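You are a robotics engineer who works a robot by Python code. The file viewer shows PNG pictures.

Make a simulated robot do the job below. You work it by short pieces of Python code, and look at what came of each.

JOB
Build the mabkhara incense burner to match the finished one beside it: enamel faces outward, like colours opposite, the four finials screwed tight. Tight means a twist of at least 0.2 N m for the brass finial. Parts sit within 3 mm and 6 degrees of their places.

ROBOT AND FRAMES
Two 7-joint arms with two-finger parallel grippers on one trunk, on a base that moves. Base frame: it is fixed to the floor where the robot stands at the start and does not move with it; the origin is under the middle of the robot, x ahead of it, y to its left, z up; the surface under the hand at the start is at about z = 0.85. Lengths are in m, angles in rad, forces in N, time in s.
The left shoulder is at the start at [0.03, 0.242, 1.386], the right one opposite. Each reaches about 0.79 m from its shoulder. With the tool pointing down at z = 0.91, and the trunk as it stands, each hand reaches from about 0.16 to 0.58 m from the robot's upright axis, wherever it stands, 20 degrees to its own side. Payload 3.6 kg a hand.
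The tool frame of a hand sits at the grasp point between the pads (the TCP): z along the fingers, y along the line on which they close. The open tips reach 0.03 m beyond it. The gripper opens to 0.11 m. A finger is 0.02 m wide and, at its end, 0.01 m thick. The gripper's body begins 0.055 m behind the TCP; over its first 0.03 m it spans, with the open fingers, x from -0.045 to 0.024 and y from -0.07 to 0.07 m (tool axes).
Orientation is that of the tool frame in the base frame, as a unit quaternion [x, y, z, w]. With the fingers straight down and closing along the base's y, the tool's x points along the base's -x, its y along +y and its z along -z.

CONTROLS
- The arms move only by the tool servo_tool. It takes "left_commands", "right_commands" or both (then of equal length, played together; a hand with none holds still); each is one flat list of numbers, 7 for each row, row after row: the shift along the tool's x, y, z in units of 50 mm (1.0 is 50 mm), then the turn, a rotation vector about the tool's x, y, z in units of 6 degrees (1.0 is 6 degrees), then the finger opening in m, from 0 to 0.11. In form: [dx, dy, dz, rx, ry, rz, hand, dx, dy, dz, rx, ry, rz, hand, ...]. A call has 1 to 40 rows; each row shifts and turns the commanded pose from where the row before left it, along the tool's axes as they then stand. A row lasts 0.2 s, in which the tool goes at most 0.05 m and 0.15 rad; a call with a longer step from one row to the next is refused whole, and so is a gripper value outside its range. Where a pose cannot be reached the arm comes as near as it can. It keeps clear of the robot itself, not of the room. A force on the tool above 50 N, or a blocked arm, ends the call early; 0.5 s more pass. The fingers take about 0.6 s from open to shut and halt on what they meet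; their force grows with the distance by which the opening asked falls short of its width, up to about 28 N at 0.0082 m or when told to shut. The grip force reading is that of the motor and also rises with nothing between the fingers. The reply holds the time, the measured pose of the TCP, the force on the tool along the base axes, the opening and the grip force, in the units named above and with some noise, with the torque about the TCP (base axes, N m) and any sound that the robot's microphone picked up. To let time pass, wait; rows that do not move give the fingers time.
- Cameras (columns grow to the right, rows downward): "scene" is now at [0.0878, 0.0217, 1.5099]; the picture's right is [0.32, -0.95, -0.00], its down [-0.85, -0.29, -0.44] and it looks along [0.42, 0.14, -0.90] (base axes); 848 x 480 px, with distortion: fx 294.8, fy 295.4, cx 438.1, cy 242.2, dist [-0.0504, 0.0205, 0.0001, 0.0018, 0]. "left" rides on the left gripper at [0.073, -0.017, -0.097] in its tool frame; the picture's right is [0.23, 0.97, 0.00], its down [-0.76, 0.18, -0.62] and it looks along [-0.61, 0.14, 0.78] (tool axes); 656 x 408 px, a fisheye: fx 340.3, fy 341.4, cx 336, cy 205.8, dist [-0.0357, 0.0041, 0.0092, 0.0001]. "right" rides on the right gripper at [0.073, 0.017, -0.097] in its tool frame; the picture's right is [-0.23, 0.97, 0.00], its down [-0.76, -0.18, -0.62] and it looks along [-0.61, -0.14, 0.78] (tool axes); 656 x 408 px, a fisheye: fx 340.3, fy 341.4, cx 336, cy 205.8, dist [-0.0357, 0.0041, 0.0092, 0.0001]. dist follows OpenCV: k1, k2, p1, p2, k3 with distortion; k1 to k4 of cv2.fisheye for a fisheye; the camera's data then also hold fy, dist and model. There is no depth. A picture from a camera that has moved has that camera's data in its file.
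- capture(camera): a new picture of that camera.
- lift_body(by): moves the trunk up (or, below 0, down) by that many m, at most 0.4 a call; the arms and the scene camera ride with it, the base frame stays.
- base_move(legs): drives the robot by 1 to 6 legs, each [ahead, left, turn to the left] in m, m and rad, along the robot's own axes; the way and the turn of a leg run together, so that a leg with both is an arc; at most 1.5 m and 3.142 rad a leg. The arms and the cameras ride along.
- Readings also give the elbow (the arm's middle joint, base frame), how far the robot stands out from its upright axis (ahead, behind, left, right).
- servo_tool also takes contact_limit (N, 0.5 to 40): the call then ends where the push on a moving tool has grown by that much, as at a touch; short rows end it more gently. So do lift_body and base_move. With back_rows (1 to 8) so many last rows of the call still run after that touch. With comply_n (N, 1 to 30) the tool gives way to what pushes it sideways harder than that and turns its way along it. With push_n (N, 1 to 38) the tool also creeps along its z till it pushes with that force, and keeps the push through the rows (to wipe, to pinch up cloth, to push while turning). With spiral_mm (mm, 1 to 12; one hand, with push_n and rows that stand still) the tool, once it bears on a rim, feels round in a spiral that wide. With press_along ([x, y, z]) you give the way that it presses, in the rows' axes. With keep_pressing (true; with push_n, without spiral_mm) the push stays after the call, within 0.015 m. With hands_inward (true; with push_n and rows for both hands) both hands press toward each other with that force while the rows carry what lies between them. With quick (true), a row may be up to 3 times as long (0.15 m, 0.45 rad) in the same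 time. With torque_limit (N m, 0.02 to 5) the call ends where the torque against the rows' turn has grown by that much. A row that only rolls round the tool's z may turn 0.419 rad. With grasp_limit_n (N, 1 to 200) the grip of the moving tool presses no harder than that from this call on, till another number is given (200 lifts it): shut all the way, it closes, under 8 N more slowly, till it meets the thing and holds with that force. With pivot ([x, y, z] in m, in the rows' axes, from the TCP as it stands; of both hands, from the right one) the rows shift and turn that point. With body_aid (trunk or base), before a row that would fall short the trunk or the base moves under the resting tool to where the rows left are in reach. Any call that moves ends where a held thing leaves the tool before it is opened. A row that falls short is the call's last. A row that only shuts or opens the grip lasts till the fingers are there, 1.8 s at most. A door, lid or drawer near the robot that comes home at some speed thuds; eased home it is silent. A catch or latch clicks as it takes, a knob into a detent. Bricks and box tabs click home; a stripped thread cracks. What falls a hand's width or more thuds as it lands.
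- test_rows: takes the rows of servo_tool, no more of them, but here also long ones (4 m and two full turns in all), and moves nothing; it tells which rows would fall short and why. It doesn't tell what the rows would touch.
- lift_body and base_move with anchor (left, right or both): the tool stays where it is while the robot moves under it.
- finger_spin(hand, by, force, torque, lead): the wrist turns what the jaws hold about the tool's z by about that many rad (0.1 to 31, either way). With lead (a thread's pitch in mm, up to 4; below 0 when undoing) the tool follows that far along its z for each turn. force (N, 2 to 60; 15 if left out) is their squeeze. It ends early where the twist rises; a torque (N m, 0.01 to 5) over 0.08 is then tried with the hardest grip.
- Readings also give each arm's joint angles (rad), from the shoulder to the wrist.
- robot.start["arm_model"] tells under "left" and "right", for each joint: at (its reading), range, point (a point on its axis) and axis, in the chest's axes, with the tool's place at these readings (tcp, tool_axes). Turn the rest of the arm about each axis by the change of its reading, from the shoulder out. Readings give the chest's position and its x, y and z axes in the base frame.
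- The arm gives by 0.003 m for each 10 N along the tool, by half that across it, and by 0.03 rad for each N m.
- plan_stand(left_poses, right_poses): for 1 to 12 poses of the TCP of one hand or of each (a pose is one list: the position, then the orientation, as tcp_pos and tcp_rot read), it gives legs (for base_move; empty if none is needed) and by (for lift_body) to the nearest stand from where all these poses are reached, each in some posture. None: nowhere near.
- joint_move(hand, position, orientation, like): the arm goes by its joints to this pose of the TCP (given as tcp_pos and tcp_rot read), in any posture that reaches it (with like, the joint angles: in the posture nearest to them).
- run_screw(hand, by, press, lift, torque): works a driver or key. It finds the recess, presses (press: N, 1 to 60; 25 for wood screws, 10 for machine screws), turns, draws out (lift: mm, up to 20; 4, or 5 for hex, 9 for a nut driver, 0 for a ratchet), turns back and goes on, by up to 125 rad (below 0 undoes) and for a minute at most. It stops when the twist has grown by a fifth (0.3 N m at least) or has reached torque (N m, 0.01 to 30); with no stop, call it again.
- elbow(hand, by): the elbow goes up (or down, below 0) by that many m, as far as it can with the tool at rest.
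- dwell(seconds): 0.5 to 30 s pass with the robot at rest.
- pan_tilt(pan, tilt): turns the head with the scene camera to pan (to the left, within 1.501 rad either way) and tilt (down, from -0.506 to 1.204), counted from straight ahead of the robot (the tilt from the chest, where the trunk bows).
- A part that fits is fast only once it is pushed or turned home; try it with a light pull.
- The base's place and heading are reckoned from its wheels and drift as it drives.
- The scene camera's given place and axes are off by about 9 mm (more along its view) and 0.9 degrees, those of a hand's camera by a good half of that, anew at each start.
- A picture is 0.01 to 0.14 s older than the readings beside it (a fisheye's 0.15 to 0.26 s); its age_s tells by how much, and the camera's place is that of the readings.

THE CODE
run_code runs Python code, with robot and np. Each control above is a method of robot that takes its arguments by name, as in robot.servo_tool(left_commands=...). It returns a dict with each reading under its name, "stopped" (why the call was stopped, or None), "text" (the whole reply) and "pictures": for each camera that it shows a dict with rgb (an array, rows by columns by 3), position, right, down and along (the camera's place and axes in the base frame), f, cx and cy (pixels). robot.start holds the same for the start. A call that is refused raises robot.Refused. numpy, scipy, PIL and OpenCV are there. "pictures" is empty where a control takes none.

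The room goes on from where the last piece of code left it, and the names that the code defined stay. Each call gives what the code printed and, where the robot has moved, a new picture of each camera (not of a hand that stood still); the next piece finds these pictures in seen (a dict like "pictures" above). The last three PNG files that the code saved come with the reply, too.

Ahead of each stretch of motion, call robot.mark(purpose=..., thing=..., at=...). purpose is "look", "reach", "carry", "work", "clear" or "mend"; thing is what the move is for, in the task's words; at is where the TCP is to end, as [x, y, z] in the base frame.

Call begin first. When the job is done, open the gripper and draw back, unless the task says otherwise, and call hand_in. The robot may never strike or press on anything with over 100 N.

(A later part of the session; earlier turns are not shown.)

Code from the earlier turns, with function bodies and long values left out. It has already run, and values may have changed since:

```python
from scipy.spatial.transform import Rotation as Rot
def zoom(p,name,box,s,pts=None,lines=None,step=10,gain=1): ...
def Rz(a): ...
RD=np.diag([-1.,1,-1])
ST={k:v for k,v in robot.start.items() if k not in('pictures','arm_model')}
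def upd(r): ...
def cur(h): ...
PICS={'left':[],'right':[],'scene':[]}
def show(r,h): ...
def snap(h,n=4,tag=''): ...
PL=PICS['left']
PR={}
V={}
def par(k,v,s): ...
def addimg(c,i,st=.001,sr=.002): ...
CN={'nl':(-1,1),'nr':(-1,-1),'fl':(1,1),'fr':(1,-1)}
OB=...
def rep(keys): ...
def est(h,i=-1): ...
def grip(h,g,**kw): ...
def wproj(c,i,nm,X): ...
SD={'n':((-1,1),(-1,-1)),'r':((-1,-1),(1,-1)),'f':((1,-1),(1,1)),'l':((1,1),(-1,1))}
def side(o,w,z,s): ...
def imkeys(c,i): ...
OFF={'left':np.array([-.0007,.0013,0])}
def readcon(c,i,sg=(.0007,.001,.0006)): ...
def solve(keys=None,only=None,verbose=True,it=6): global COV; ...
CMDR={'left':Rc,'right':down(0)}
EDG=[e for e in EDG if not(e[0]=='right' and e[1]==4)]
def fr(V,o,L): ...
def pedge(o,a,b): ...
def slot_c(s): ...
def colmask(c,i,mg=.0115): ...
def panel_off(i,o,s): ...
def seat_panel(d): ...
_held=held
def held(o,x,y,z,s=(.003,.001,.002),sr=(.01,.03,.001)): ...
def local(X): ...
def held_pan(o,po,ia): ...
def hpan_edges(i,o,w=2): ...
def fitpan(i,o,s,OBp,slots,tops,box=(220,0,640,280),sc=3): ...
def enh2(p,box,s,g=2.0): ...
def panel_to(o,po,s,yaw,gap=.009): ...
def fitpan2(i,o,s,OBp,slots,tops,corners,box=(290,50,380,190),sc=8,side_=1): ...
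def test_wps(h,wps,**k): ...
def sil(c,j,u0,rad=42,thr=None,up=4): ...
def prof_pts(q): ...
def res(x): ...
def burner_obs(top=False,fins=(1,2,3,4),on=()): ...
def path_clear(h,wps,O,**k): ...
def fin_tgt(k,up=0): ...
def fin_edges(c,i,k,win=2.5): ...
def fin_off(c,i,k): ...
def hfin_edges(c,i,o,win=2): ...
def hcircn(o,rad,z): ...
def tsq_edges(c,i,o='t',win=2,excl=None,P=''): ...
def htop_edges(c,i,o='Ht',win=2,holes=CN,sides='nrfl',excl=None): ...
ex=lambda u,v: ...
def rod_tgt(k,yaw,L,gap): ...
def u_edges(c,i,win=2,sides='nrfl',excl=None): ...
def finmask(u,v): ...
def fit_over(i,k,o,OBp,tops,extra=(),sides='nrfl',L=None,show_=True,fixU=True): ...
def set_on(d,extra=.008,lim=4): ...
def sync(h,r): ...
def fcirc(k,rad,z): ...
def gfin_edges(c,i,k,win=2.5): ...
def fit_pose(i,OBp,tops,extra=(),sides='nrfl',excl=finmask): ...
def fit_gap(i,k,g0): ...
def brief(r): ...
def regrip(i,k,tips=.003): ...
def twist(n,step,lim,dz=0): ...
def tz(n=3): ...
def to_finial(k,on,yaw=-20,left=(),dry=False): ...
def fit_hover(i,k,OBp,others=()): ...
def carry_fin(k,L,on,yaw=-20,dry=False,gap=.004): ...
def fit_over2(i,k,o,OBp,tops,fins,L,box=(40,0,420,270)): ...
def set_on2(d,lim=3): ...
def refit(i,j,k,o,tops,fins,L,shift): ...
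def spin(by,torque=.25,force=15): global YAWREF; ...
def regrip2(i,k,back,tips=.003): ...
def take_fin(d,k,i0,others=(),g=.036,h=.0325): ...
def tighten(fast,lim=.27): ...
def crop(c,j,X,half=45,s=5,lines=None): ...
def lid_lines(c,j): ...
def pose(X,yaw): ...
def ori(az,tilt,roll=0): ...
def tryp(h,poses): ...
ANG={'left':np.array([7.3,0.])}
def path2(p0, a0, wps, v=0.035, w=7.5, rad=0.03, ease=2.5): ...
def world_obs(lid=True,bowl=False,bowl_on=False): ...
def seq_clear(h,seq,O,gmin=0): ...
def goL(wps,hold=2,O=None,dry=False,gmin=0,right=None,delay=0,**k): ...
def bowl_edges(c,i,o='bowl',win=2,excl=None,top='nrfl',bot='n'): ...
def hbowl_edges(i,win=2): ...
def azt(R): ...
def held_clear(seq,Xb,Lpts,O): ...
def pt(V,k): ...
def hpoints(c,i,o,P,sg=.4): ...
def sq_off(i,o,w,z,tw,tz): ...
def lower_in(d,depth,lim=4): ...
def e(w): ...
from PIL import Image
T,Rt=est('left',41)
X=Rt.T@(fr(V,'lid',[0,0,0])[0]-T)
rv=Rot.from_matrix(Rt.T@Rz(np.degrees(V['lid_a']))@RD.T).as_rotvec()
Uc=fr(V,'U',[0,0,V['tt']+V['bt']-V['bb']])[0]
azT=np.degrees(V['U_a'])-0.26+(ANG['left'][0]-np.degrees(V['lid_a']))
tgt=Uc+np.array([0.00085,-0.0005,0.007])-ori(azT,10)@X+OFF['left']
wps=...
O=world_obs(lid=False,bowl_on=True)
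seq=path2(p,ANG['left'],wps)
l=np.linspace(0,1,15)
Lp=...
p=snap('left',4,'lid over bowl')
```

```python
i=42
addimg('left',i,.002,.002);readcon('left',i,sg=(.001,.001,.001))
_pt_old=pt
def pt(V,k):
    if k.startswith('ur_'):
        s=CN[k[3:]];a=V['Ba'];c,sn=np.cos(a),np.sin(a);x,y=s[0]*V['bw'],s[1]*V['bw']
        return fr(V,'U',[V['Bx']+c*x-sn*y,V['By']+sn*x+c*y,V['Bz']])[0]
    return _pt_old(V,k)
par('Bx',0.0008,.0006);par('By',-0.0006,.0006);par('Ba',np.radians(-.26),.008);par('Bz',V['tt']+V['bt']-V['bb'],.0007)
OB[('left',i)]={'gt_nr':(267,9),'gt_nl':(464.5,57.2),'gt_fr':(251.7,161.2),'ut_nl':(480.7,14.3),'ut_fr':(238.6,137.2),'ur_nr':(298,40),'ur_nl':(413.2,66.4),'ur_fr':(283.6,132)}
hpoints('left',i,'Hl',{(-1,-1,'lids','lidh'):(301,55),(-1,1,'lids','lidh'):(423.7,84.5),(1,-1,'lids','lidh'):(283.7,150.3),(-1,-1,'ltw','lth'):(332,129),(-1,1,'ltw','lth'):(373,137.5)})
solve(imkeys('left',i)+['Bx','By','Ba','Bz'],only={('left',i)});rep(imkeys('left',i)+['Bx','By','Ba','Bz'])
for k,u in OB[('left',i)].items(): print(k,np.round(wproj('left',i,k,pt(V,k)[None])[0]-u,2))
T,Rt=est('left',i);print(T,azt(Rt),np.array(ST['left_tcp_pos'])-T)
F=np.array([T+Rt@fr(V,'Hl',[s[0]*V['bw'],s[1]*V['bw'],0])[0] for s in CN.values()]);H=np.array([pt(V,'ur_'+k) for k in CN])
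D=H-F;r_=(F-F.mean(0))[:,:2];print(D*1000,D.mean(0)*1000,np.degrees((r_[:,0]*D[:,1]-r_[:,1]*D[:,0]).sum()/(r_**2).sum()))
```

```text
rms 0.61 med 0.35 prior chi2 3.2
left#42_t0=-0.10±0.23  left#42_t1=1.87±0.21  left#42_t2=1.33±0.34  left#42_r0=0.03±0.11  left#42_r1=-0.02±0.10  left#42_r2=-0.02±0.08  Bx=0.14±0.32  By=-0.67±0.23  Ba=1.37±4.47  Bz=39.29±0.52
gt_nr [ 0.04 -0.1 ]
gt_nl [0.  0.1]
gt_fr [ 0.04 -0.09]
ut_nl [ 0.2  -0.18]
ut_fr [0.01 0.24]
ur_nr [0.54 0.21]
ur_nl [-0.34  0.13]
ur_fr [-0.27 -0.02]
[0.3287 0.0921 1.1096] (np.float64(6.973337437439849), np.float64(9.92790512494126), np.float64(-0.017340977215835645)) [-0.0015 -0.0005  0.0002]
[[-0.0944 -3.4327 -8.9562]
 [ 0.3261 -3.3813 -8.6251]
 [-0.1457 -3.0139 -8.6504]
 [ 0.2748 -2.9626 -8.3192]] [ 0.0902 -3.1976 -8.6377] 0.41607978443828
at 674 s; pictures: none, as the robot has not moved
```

```python
d=D.mean(0);R0=CMDR['left'];R1=ori(ANG['left'][0]+.35,10)
rv=Rot.from_matrix(R0.T@R1).as_rotvec()/np.radians(6)
gap=-d[2];a=gap-.0015
rows=list(R0.T@np.array([d[0],d[1],-a*.35])/.05)+list(rv)+[0]
for s in [[0,0,-a*.35],[0,0,-a*.3]]+[[0,0,-.002]]*5: rows+=list(R1.T@np.array(s)/.05)+[0,0,0,0]
rows+=[0]*7
p0=cur('left')[0]
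r=upd(robot.servo_tool(left_commands=[float(x) for x in rows],contact_limit=4));show(r,'left')
ANG['left']=ANG['left']+[.35,0];CMDR['left']=R1
m=cur('left')[0]-p0;print(m*1000,'depth',(-m[2]-gap)*1000)
p=snap('left',4,'lid down')
zoom(PL[-1],'a.png',(230,0,500,200),4,step=10,gain=1.3)
```

```text
t 676.3 stop stopped in row 8 (left hand): the force on the tool changed by as much as was asked; the commanded pose now lies on the row's line, as far along as the tool got | pos [0.3294, 0.0875, 1.0957] F [-0.5, 1.3, -0.7] T [0.02, -0.01, -0.01] w 0.0145 gf 27.9 j7 2.48
    ["left joints allow a turn about the tool's z of: [5.585, -0.524]", "stopped in row 8 (left hand): the force on the tool changed by as much as was asked; the commanded pose now lies on the row's line, as far along as the tool got"]
[  2.2  -4.1 -14.1] depth 5.462269998266766
left 43 lid down camTCP [0.3302 0.0868 1.0961] read-cam mm [-0.8166  0.6824 -0.3597] yaw 7.05 tilt [9.7559 1.1911]
at 676 s; pictures: scene, left, a.png
```

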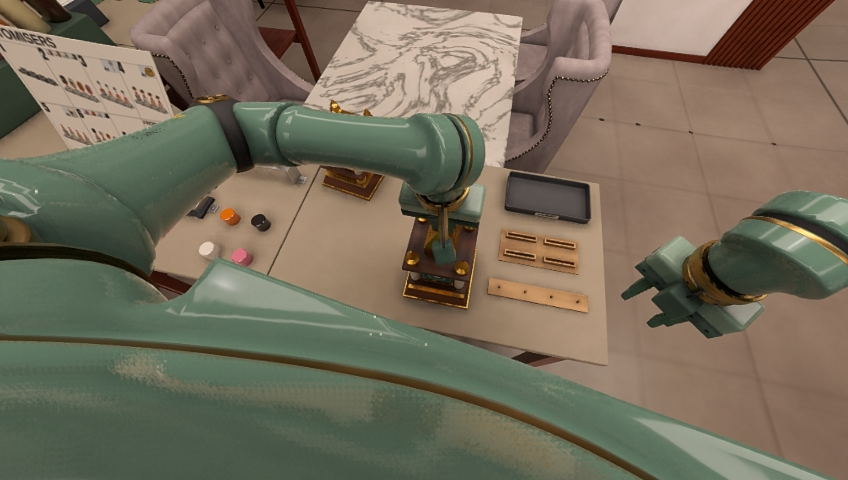

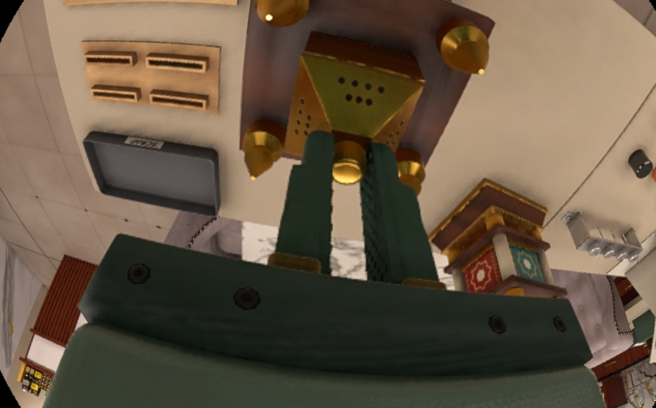

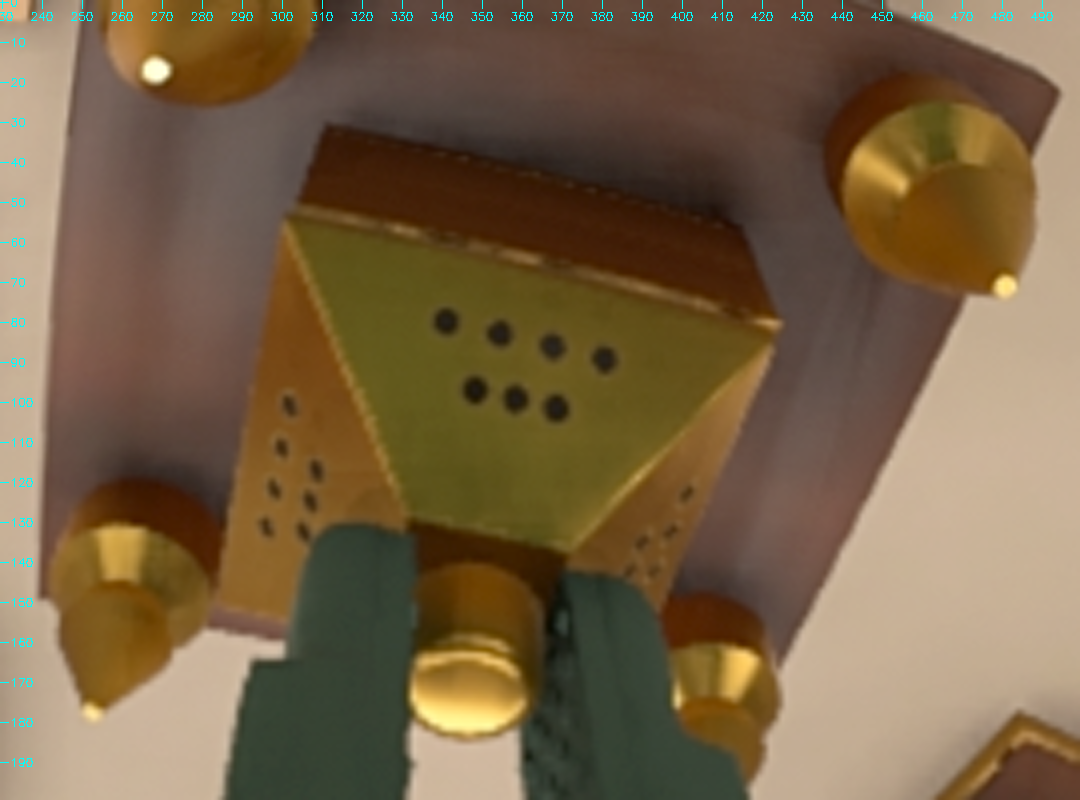

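```python
p=cur('left')[0];a0=tuple(ANG['left'])
park=np.array([.30,.29,1.13])
wps=[(p+[-.002,0,.055],a0,.035),(np.array([.315,.18,1.155]),(2,10),.04),(park,(-8,10),.04)]
O=world_obs(lid=False,bowl_on=True);l=np.linspace(0,1,15)
O['lidon']=(np.vstack([side('U',w,z+.0336,s)(V,l) for s in 'nrfl' for w,z in((.0288,.008),(.019,.02),(.009,.032),(.0075,.047))]),0)
seq=path2(p,ANG['left'],wps);print(seq_clear('left',seq,O,.035))
goL(wps,dry=True)
robot.mark(purpose='clear',thing='pierced lid',at=[float(x) for x in park])
r=grip('left',.035)
r=goL(wps,hold=2)
p=snap('left',6,'final');ps=snap('scene',6,'final')
Image.fromarray(PL[-1]['rgb']).resize((1312,816),Image.BICUBIC).save('a.png')
zoom(PICS['scene'][-1],'b.png',(290,80,520,320),4,step=20,gain=1.2)
```

```text
[(7.7, 'lidon', 'tip+'), (12.3, 'lidon', 'tip-'), (20.1, 'lidon', 'fin+'), (22.2, 'lidon', 'fin-'), (38.0, 'bowlon', 'tip-'), (55.8, 'Fnr', 'tip-'), (74.2, 'Fnl', 'tip+'), (76.0, 'Fnl', 'tip-')]
every row is in reach
t 676.9 stop None | pos [0.3295, 0.0872, 1.0952] F [-0.5, 0.0, 0.4] T [0.0, 0.05, 0.04] w 0.0346 gf 0.1 j7 2.478
    ['left_mean force: [0.04, 0.1, 0.27]', 'right_mean force: [0.06, -0.01, -0.29]', "left joints allow a turn about the tool's z of: [5.585, -0.524]"]
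t 679.9 stop None | pos [0.3002, 0.2921, 1.128] F [0.5, 0.1, 0.0] T [-0.01, 0.02, 0.0] w 0.0408 gf 0.1 j7 1.501
    ['left_mean force: [0.08, -0.13, -0.08]', 'right_mean force: [-0.16, -0.14, -0.1]', "left joints allow a turn about the tool's z of: [4.538, -1.396]"]
left 44 final camTCP [0.3003 0.2903 1.1272] read-cam mm [-0.0875  1.8289  0.7762] yaw -8.09 tilt [ 9.7183 -1.6551]
at 680 s; pictures: scene, left, a.png, b.png
```

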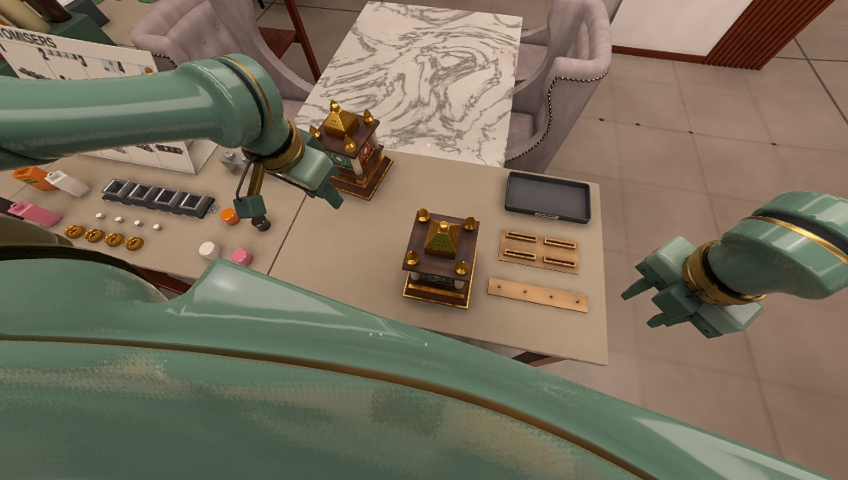

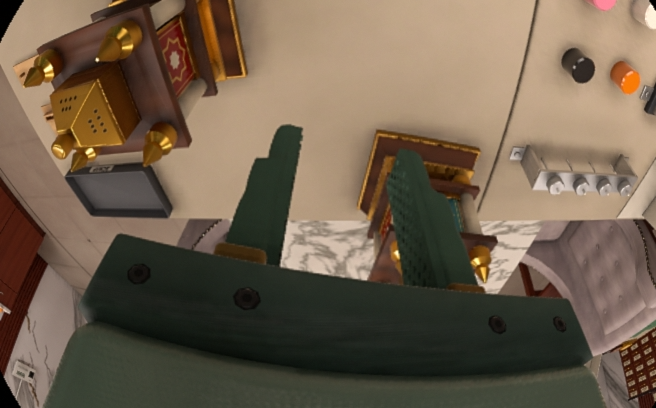

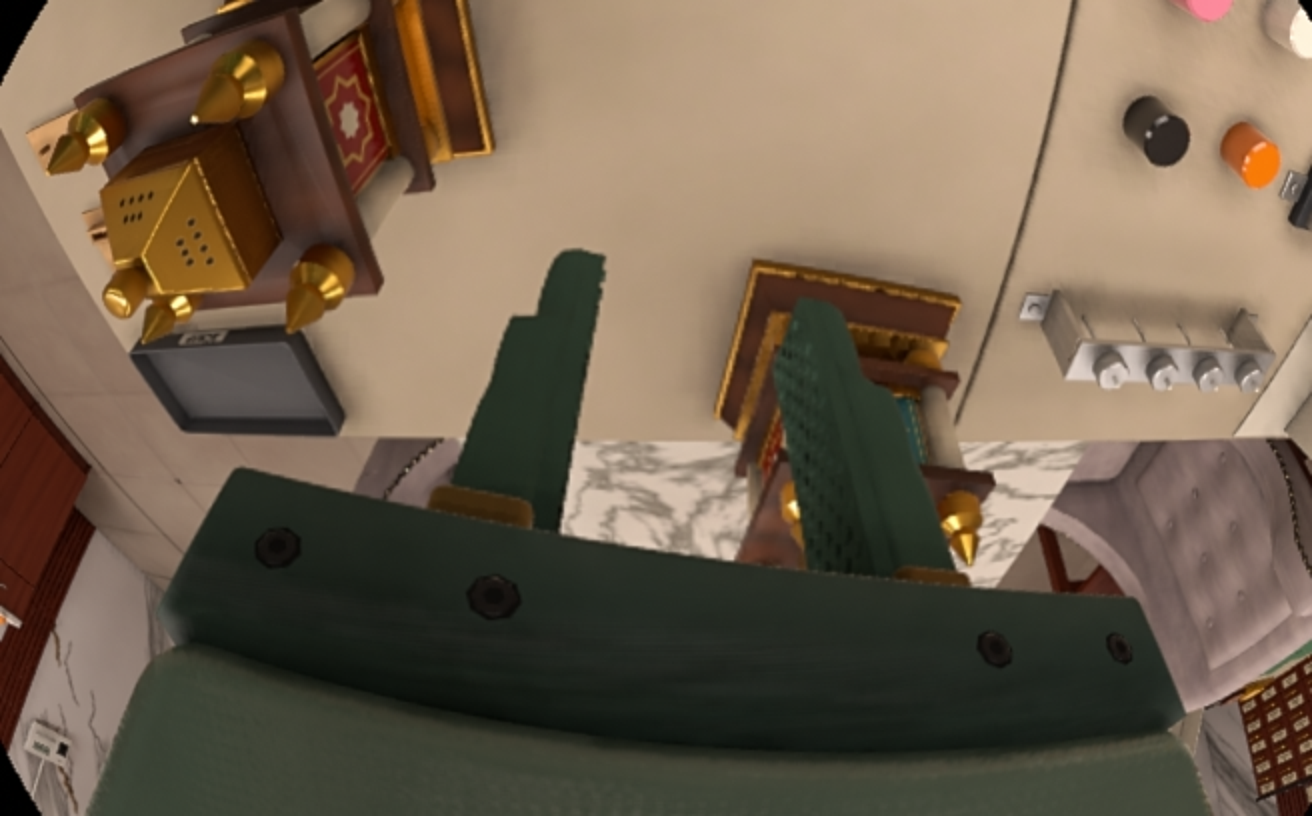

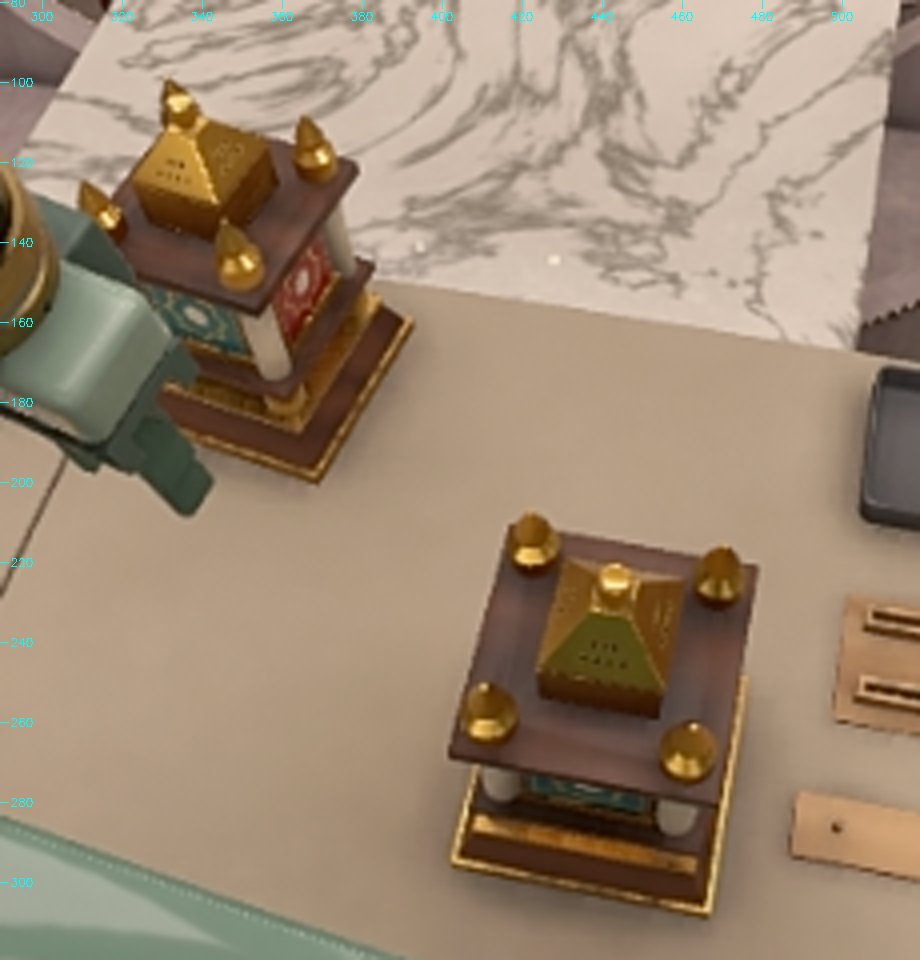

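```python
l=np.linspace(0,1,12)
zr=V['Uz']+V['Bz'];zt=V['Uz']+V['tt']
def geo(o,dz=0):
    L=[]
    for s in 'nrfl':
        for w,z in ((V['bw'],zr),(V['ltw'],zr-.0057+V['lth']),(V['ts'],zt)):
            L.append(side(o,w,z-dz,s)(V,l))
    return L
i=len(PICS['scene'])-1
lines=[wproj('scene',i,'x',X) for X in geo('U',V['Uz'])+geo('m')]
zoom(PICS['scene'][i],'a.png',(295,90,400,210),8,lines=lines,step=20,gain=1.2)
zoom(PICS['scene'][i],'b.png',(390,195,490,315),8,lines=lines,step=20,gain=1.2)
zoom(PL[-1],'c.png',(10,0,260,180),5,step=20,gain=1.3)
```

```text
at 680 s; pictures: a.png, b.png, c.png
```

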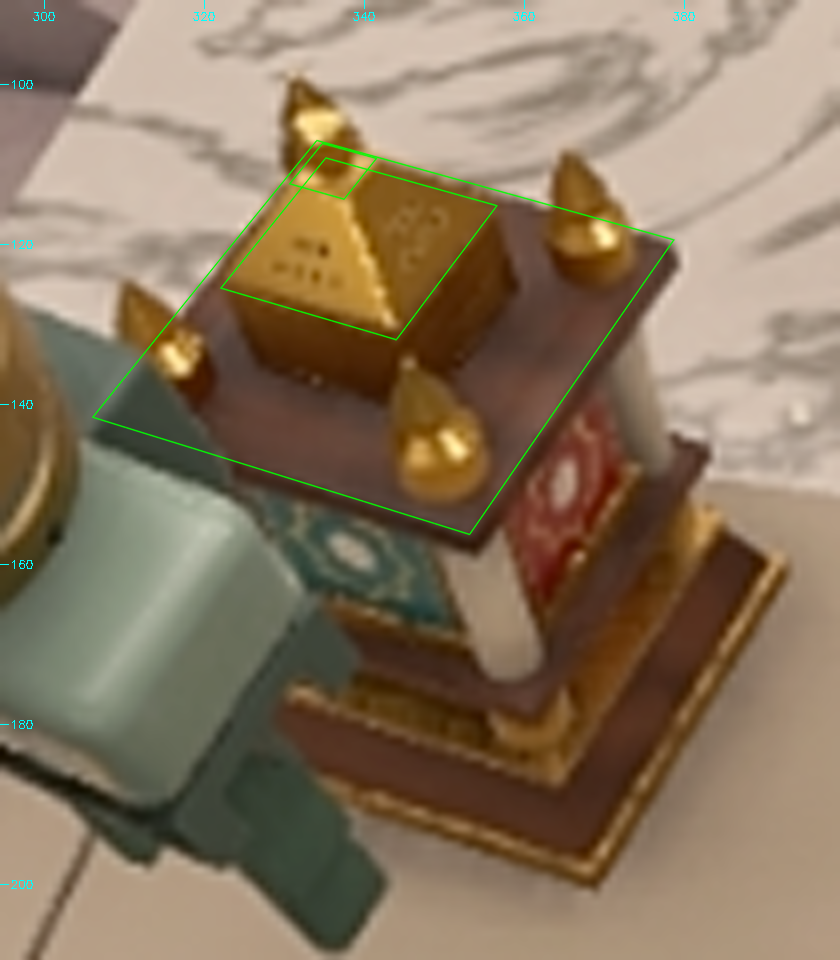

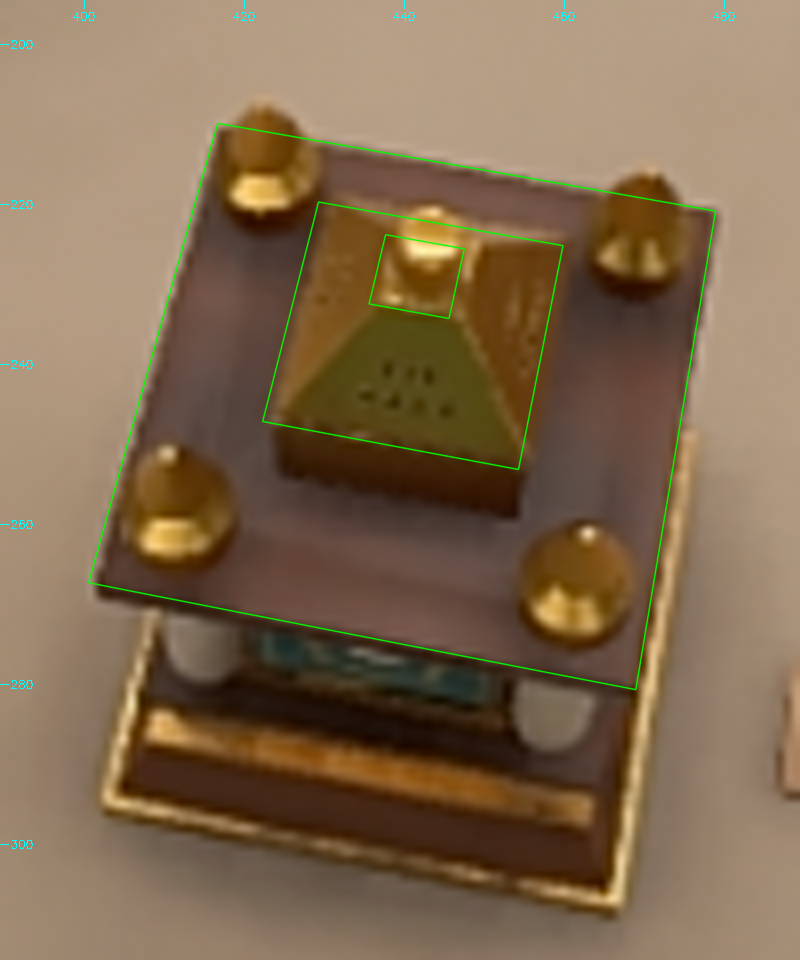

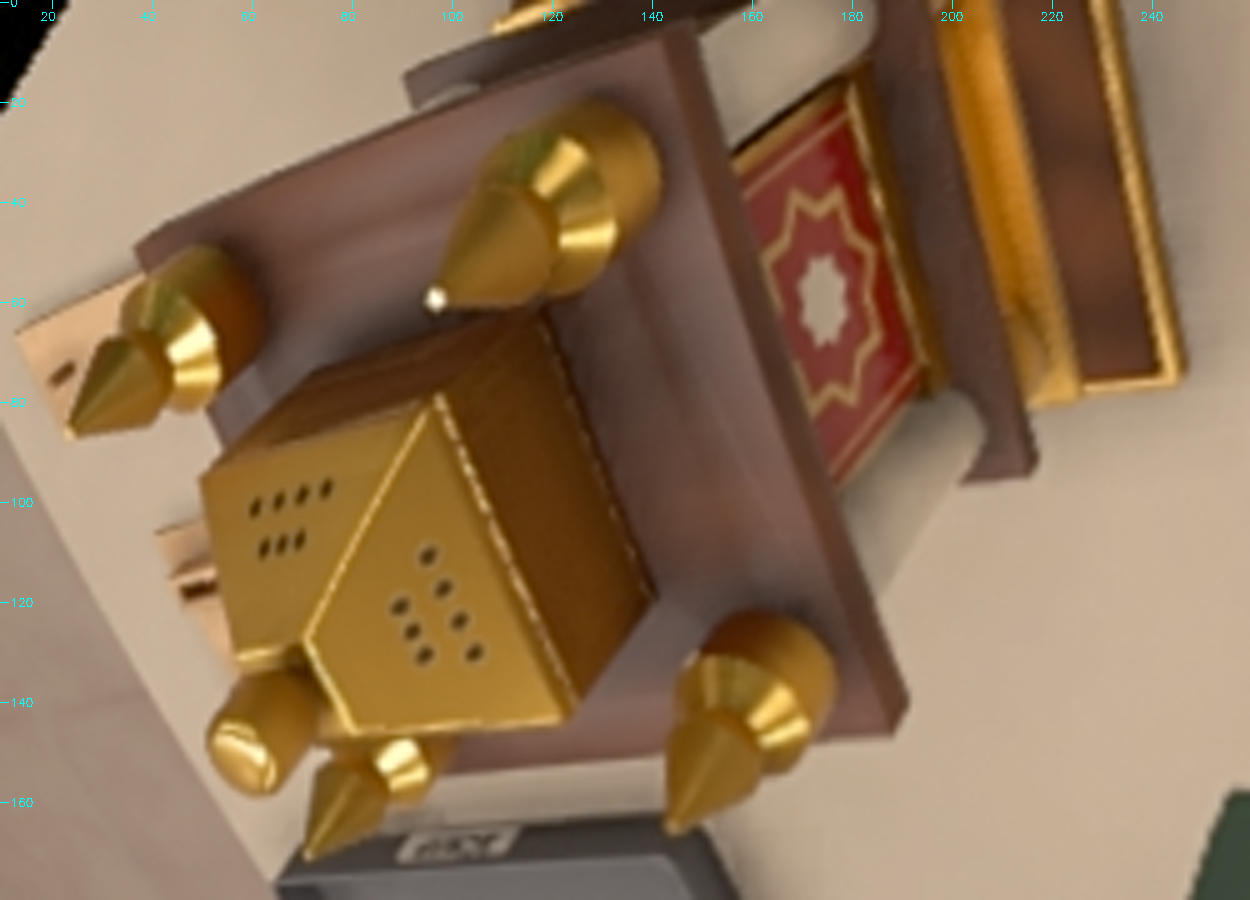

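Request:
hand_in()

```text
Handed in.
```

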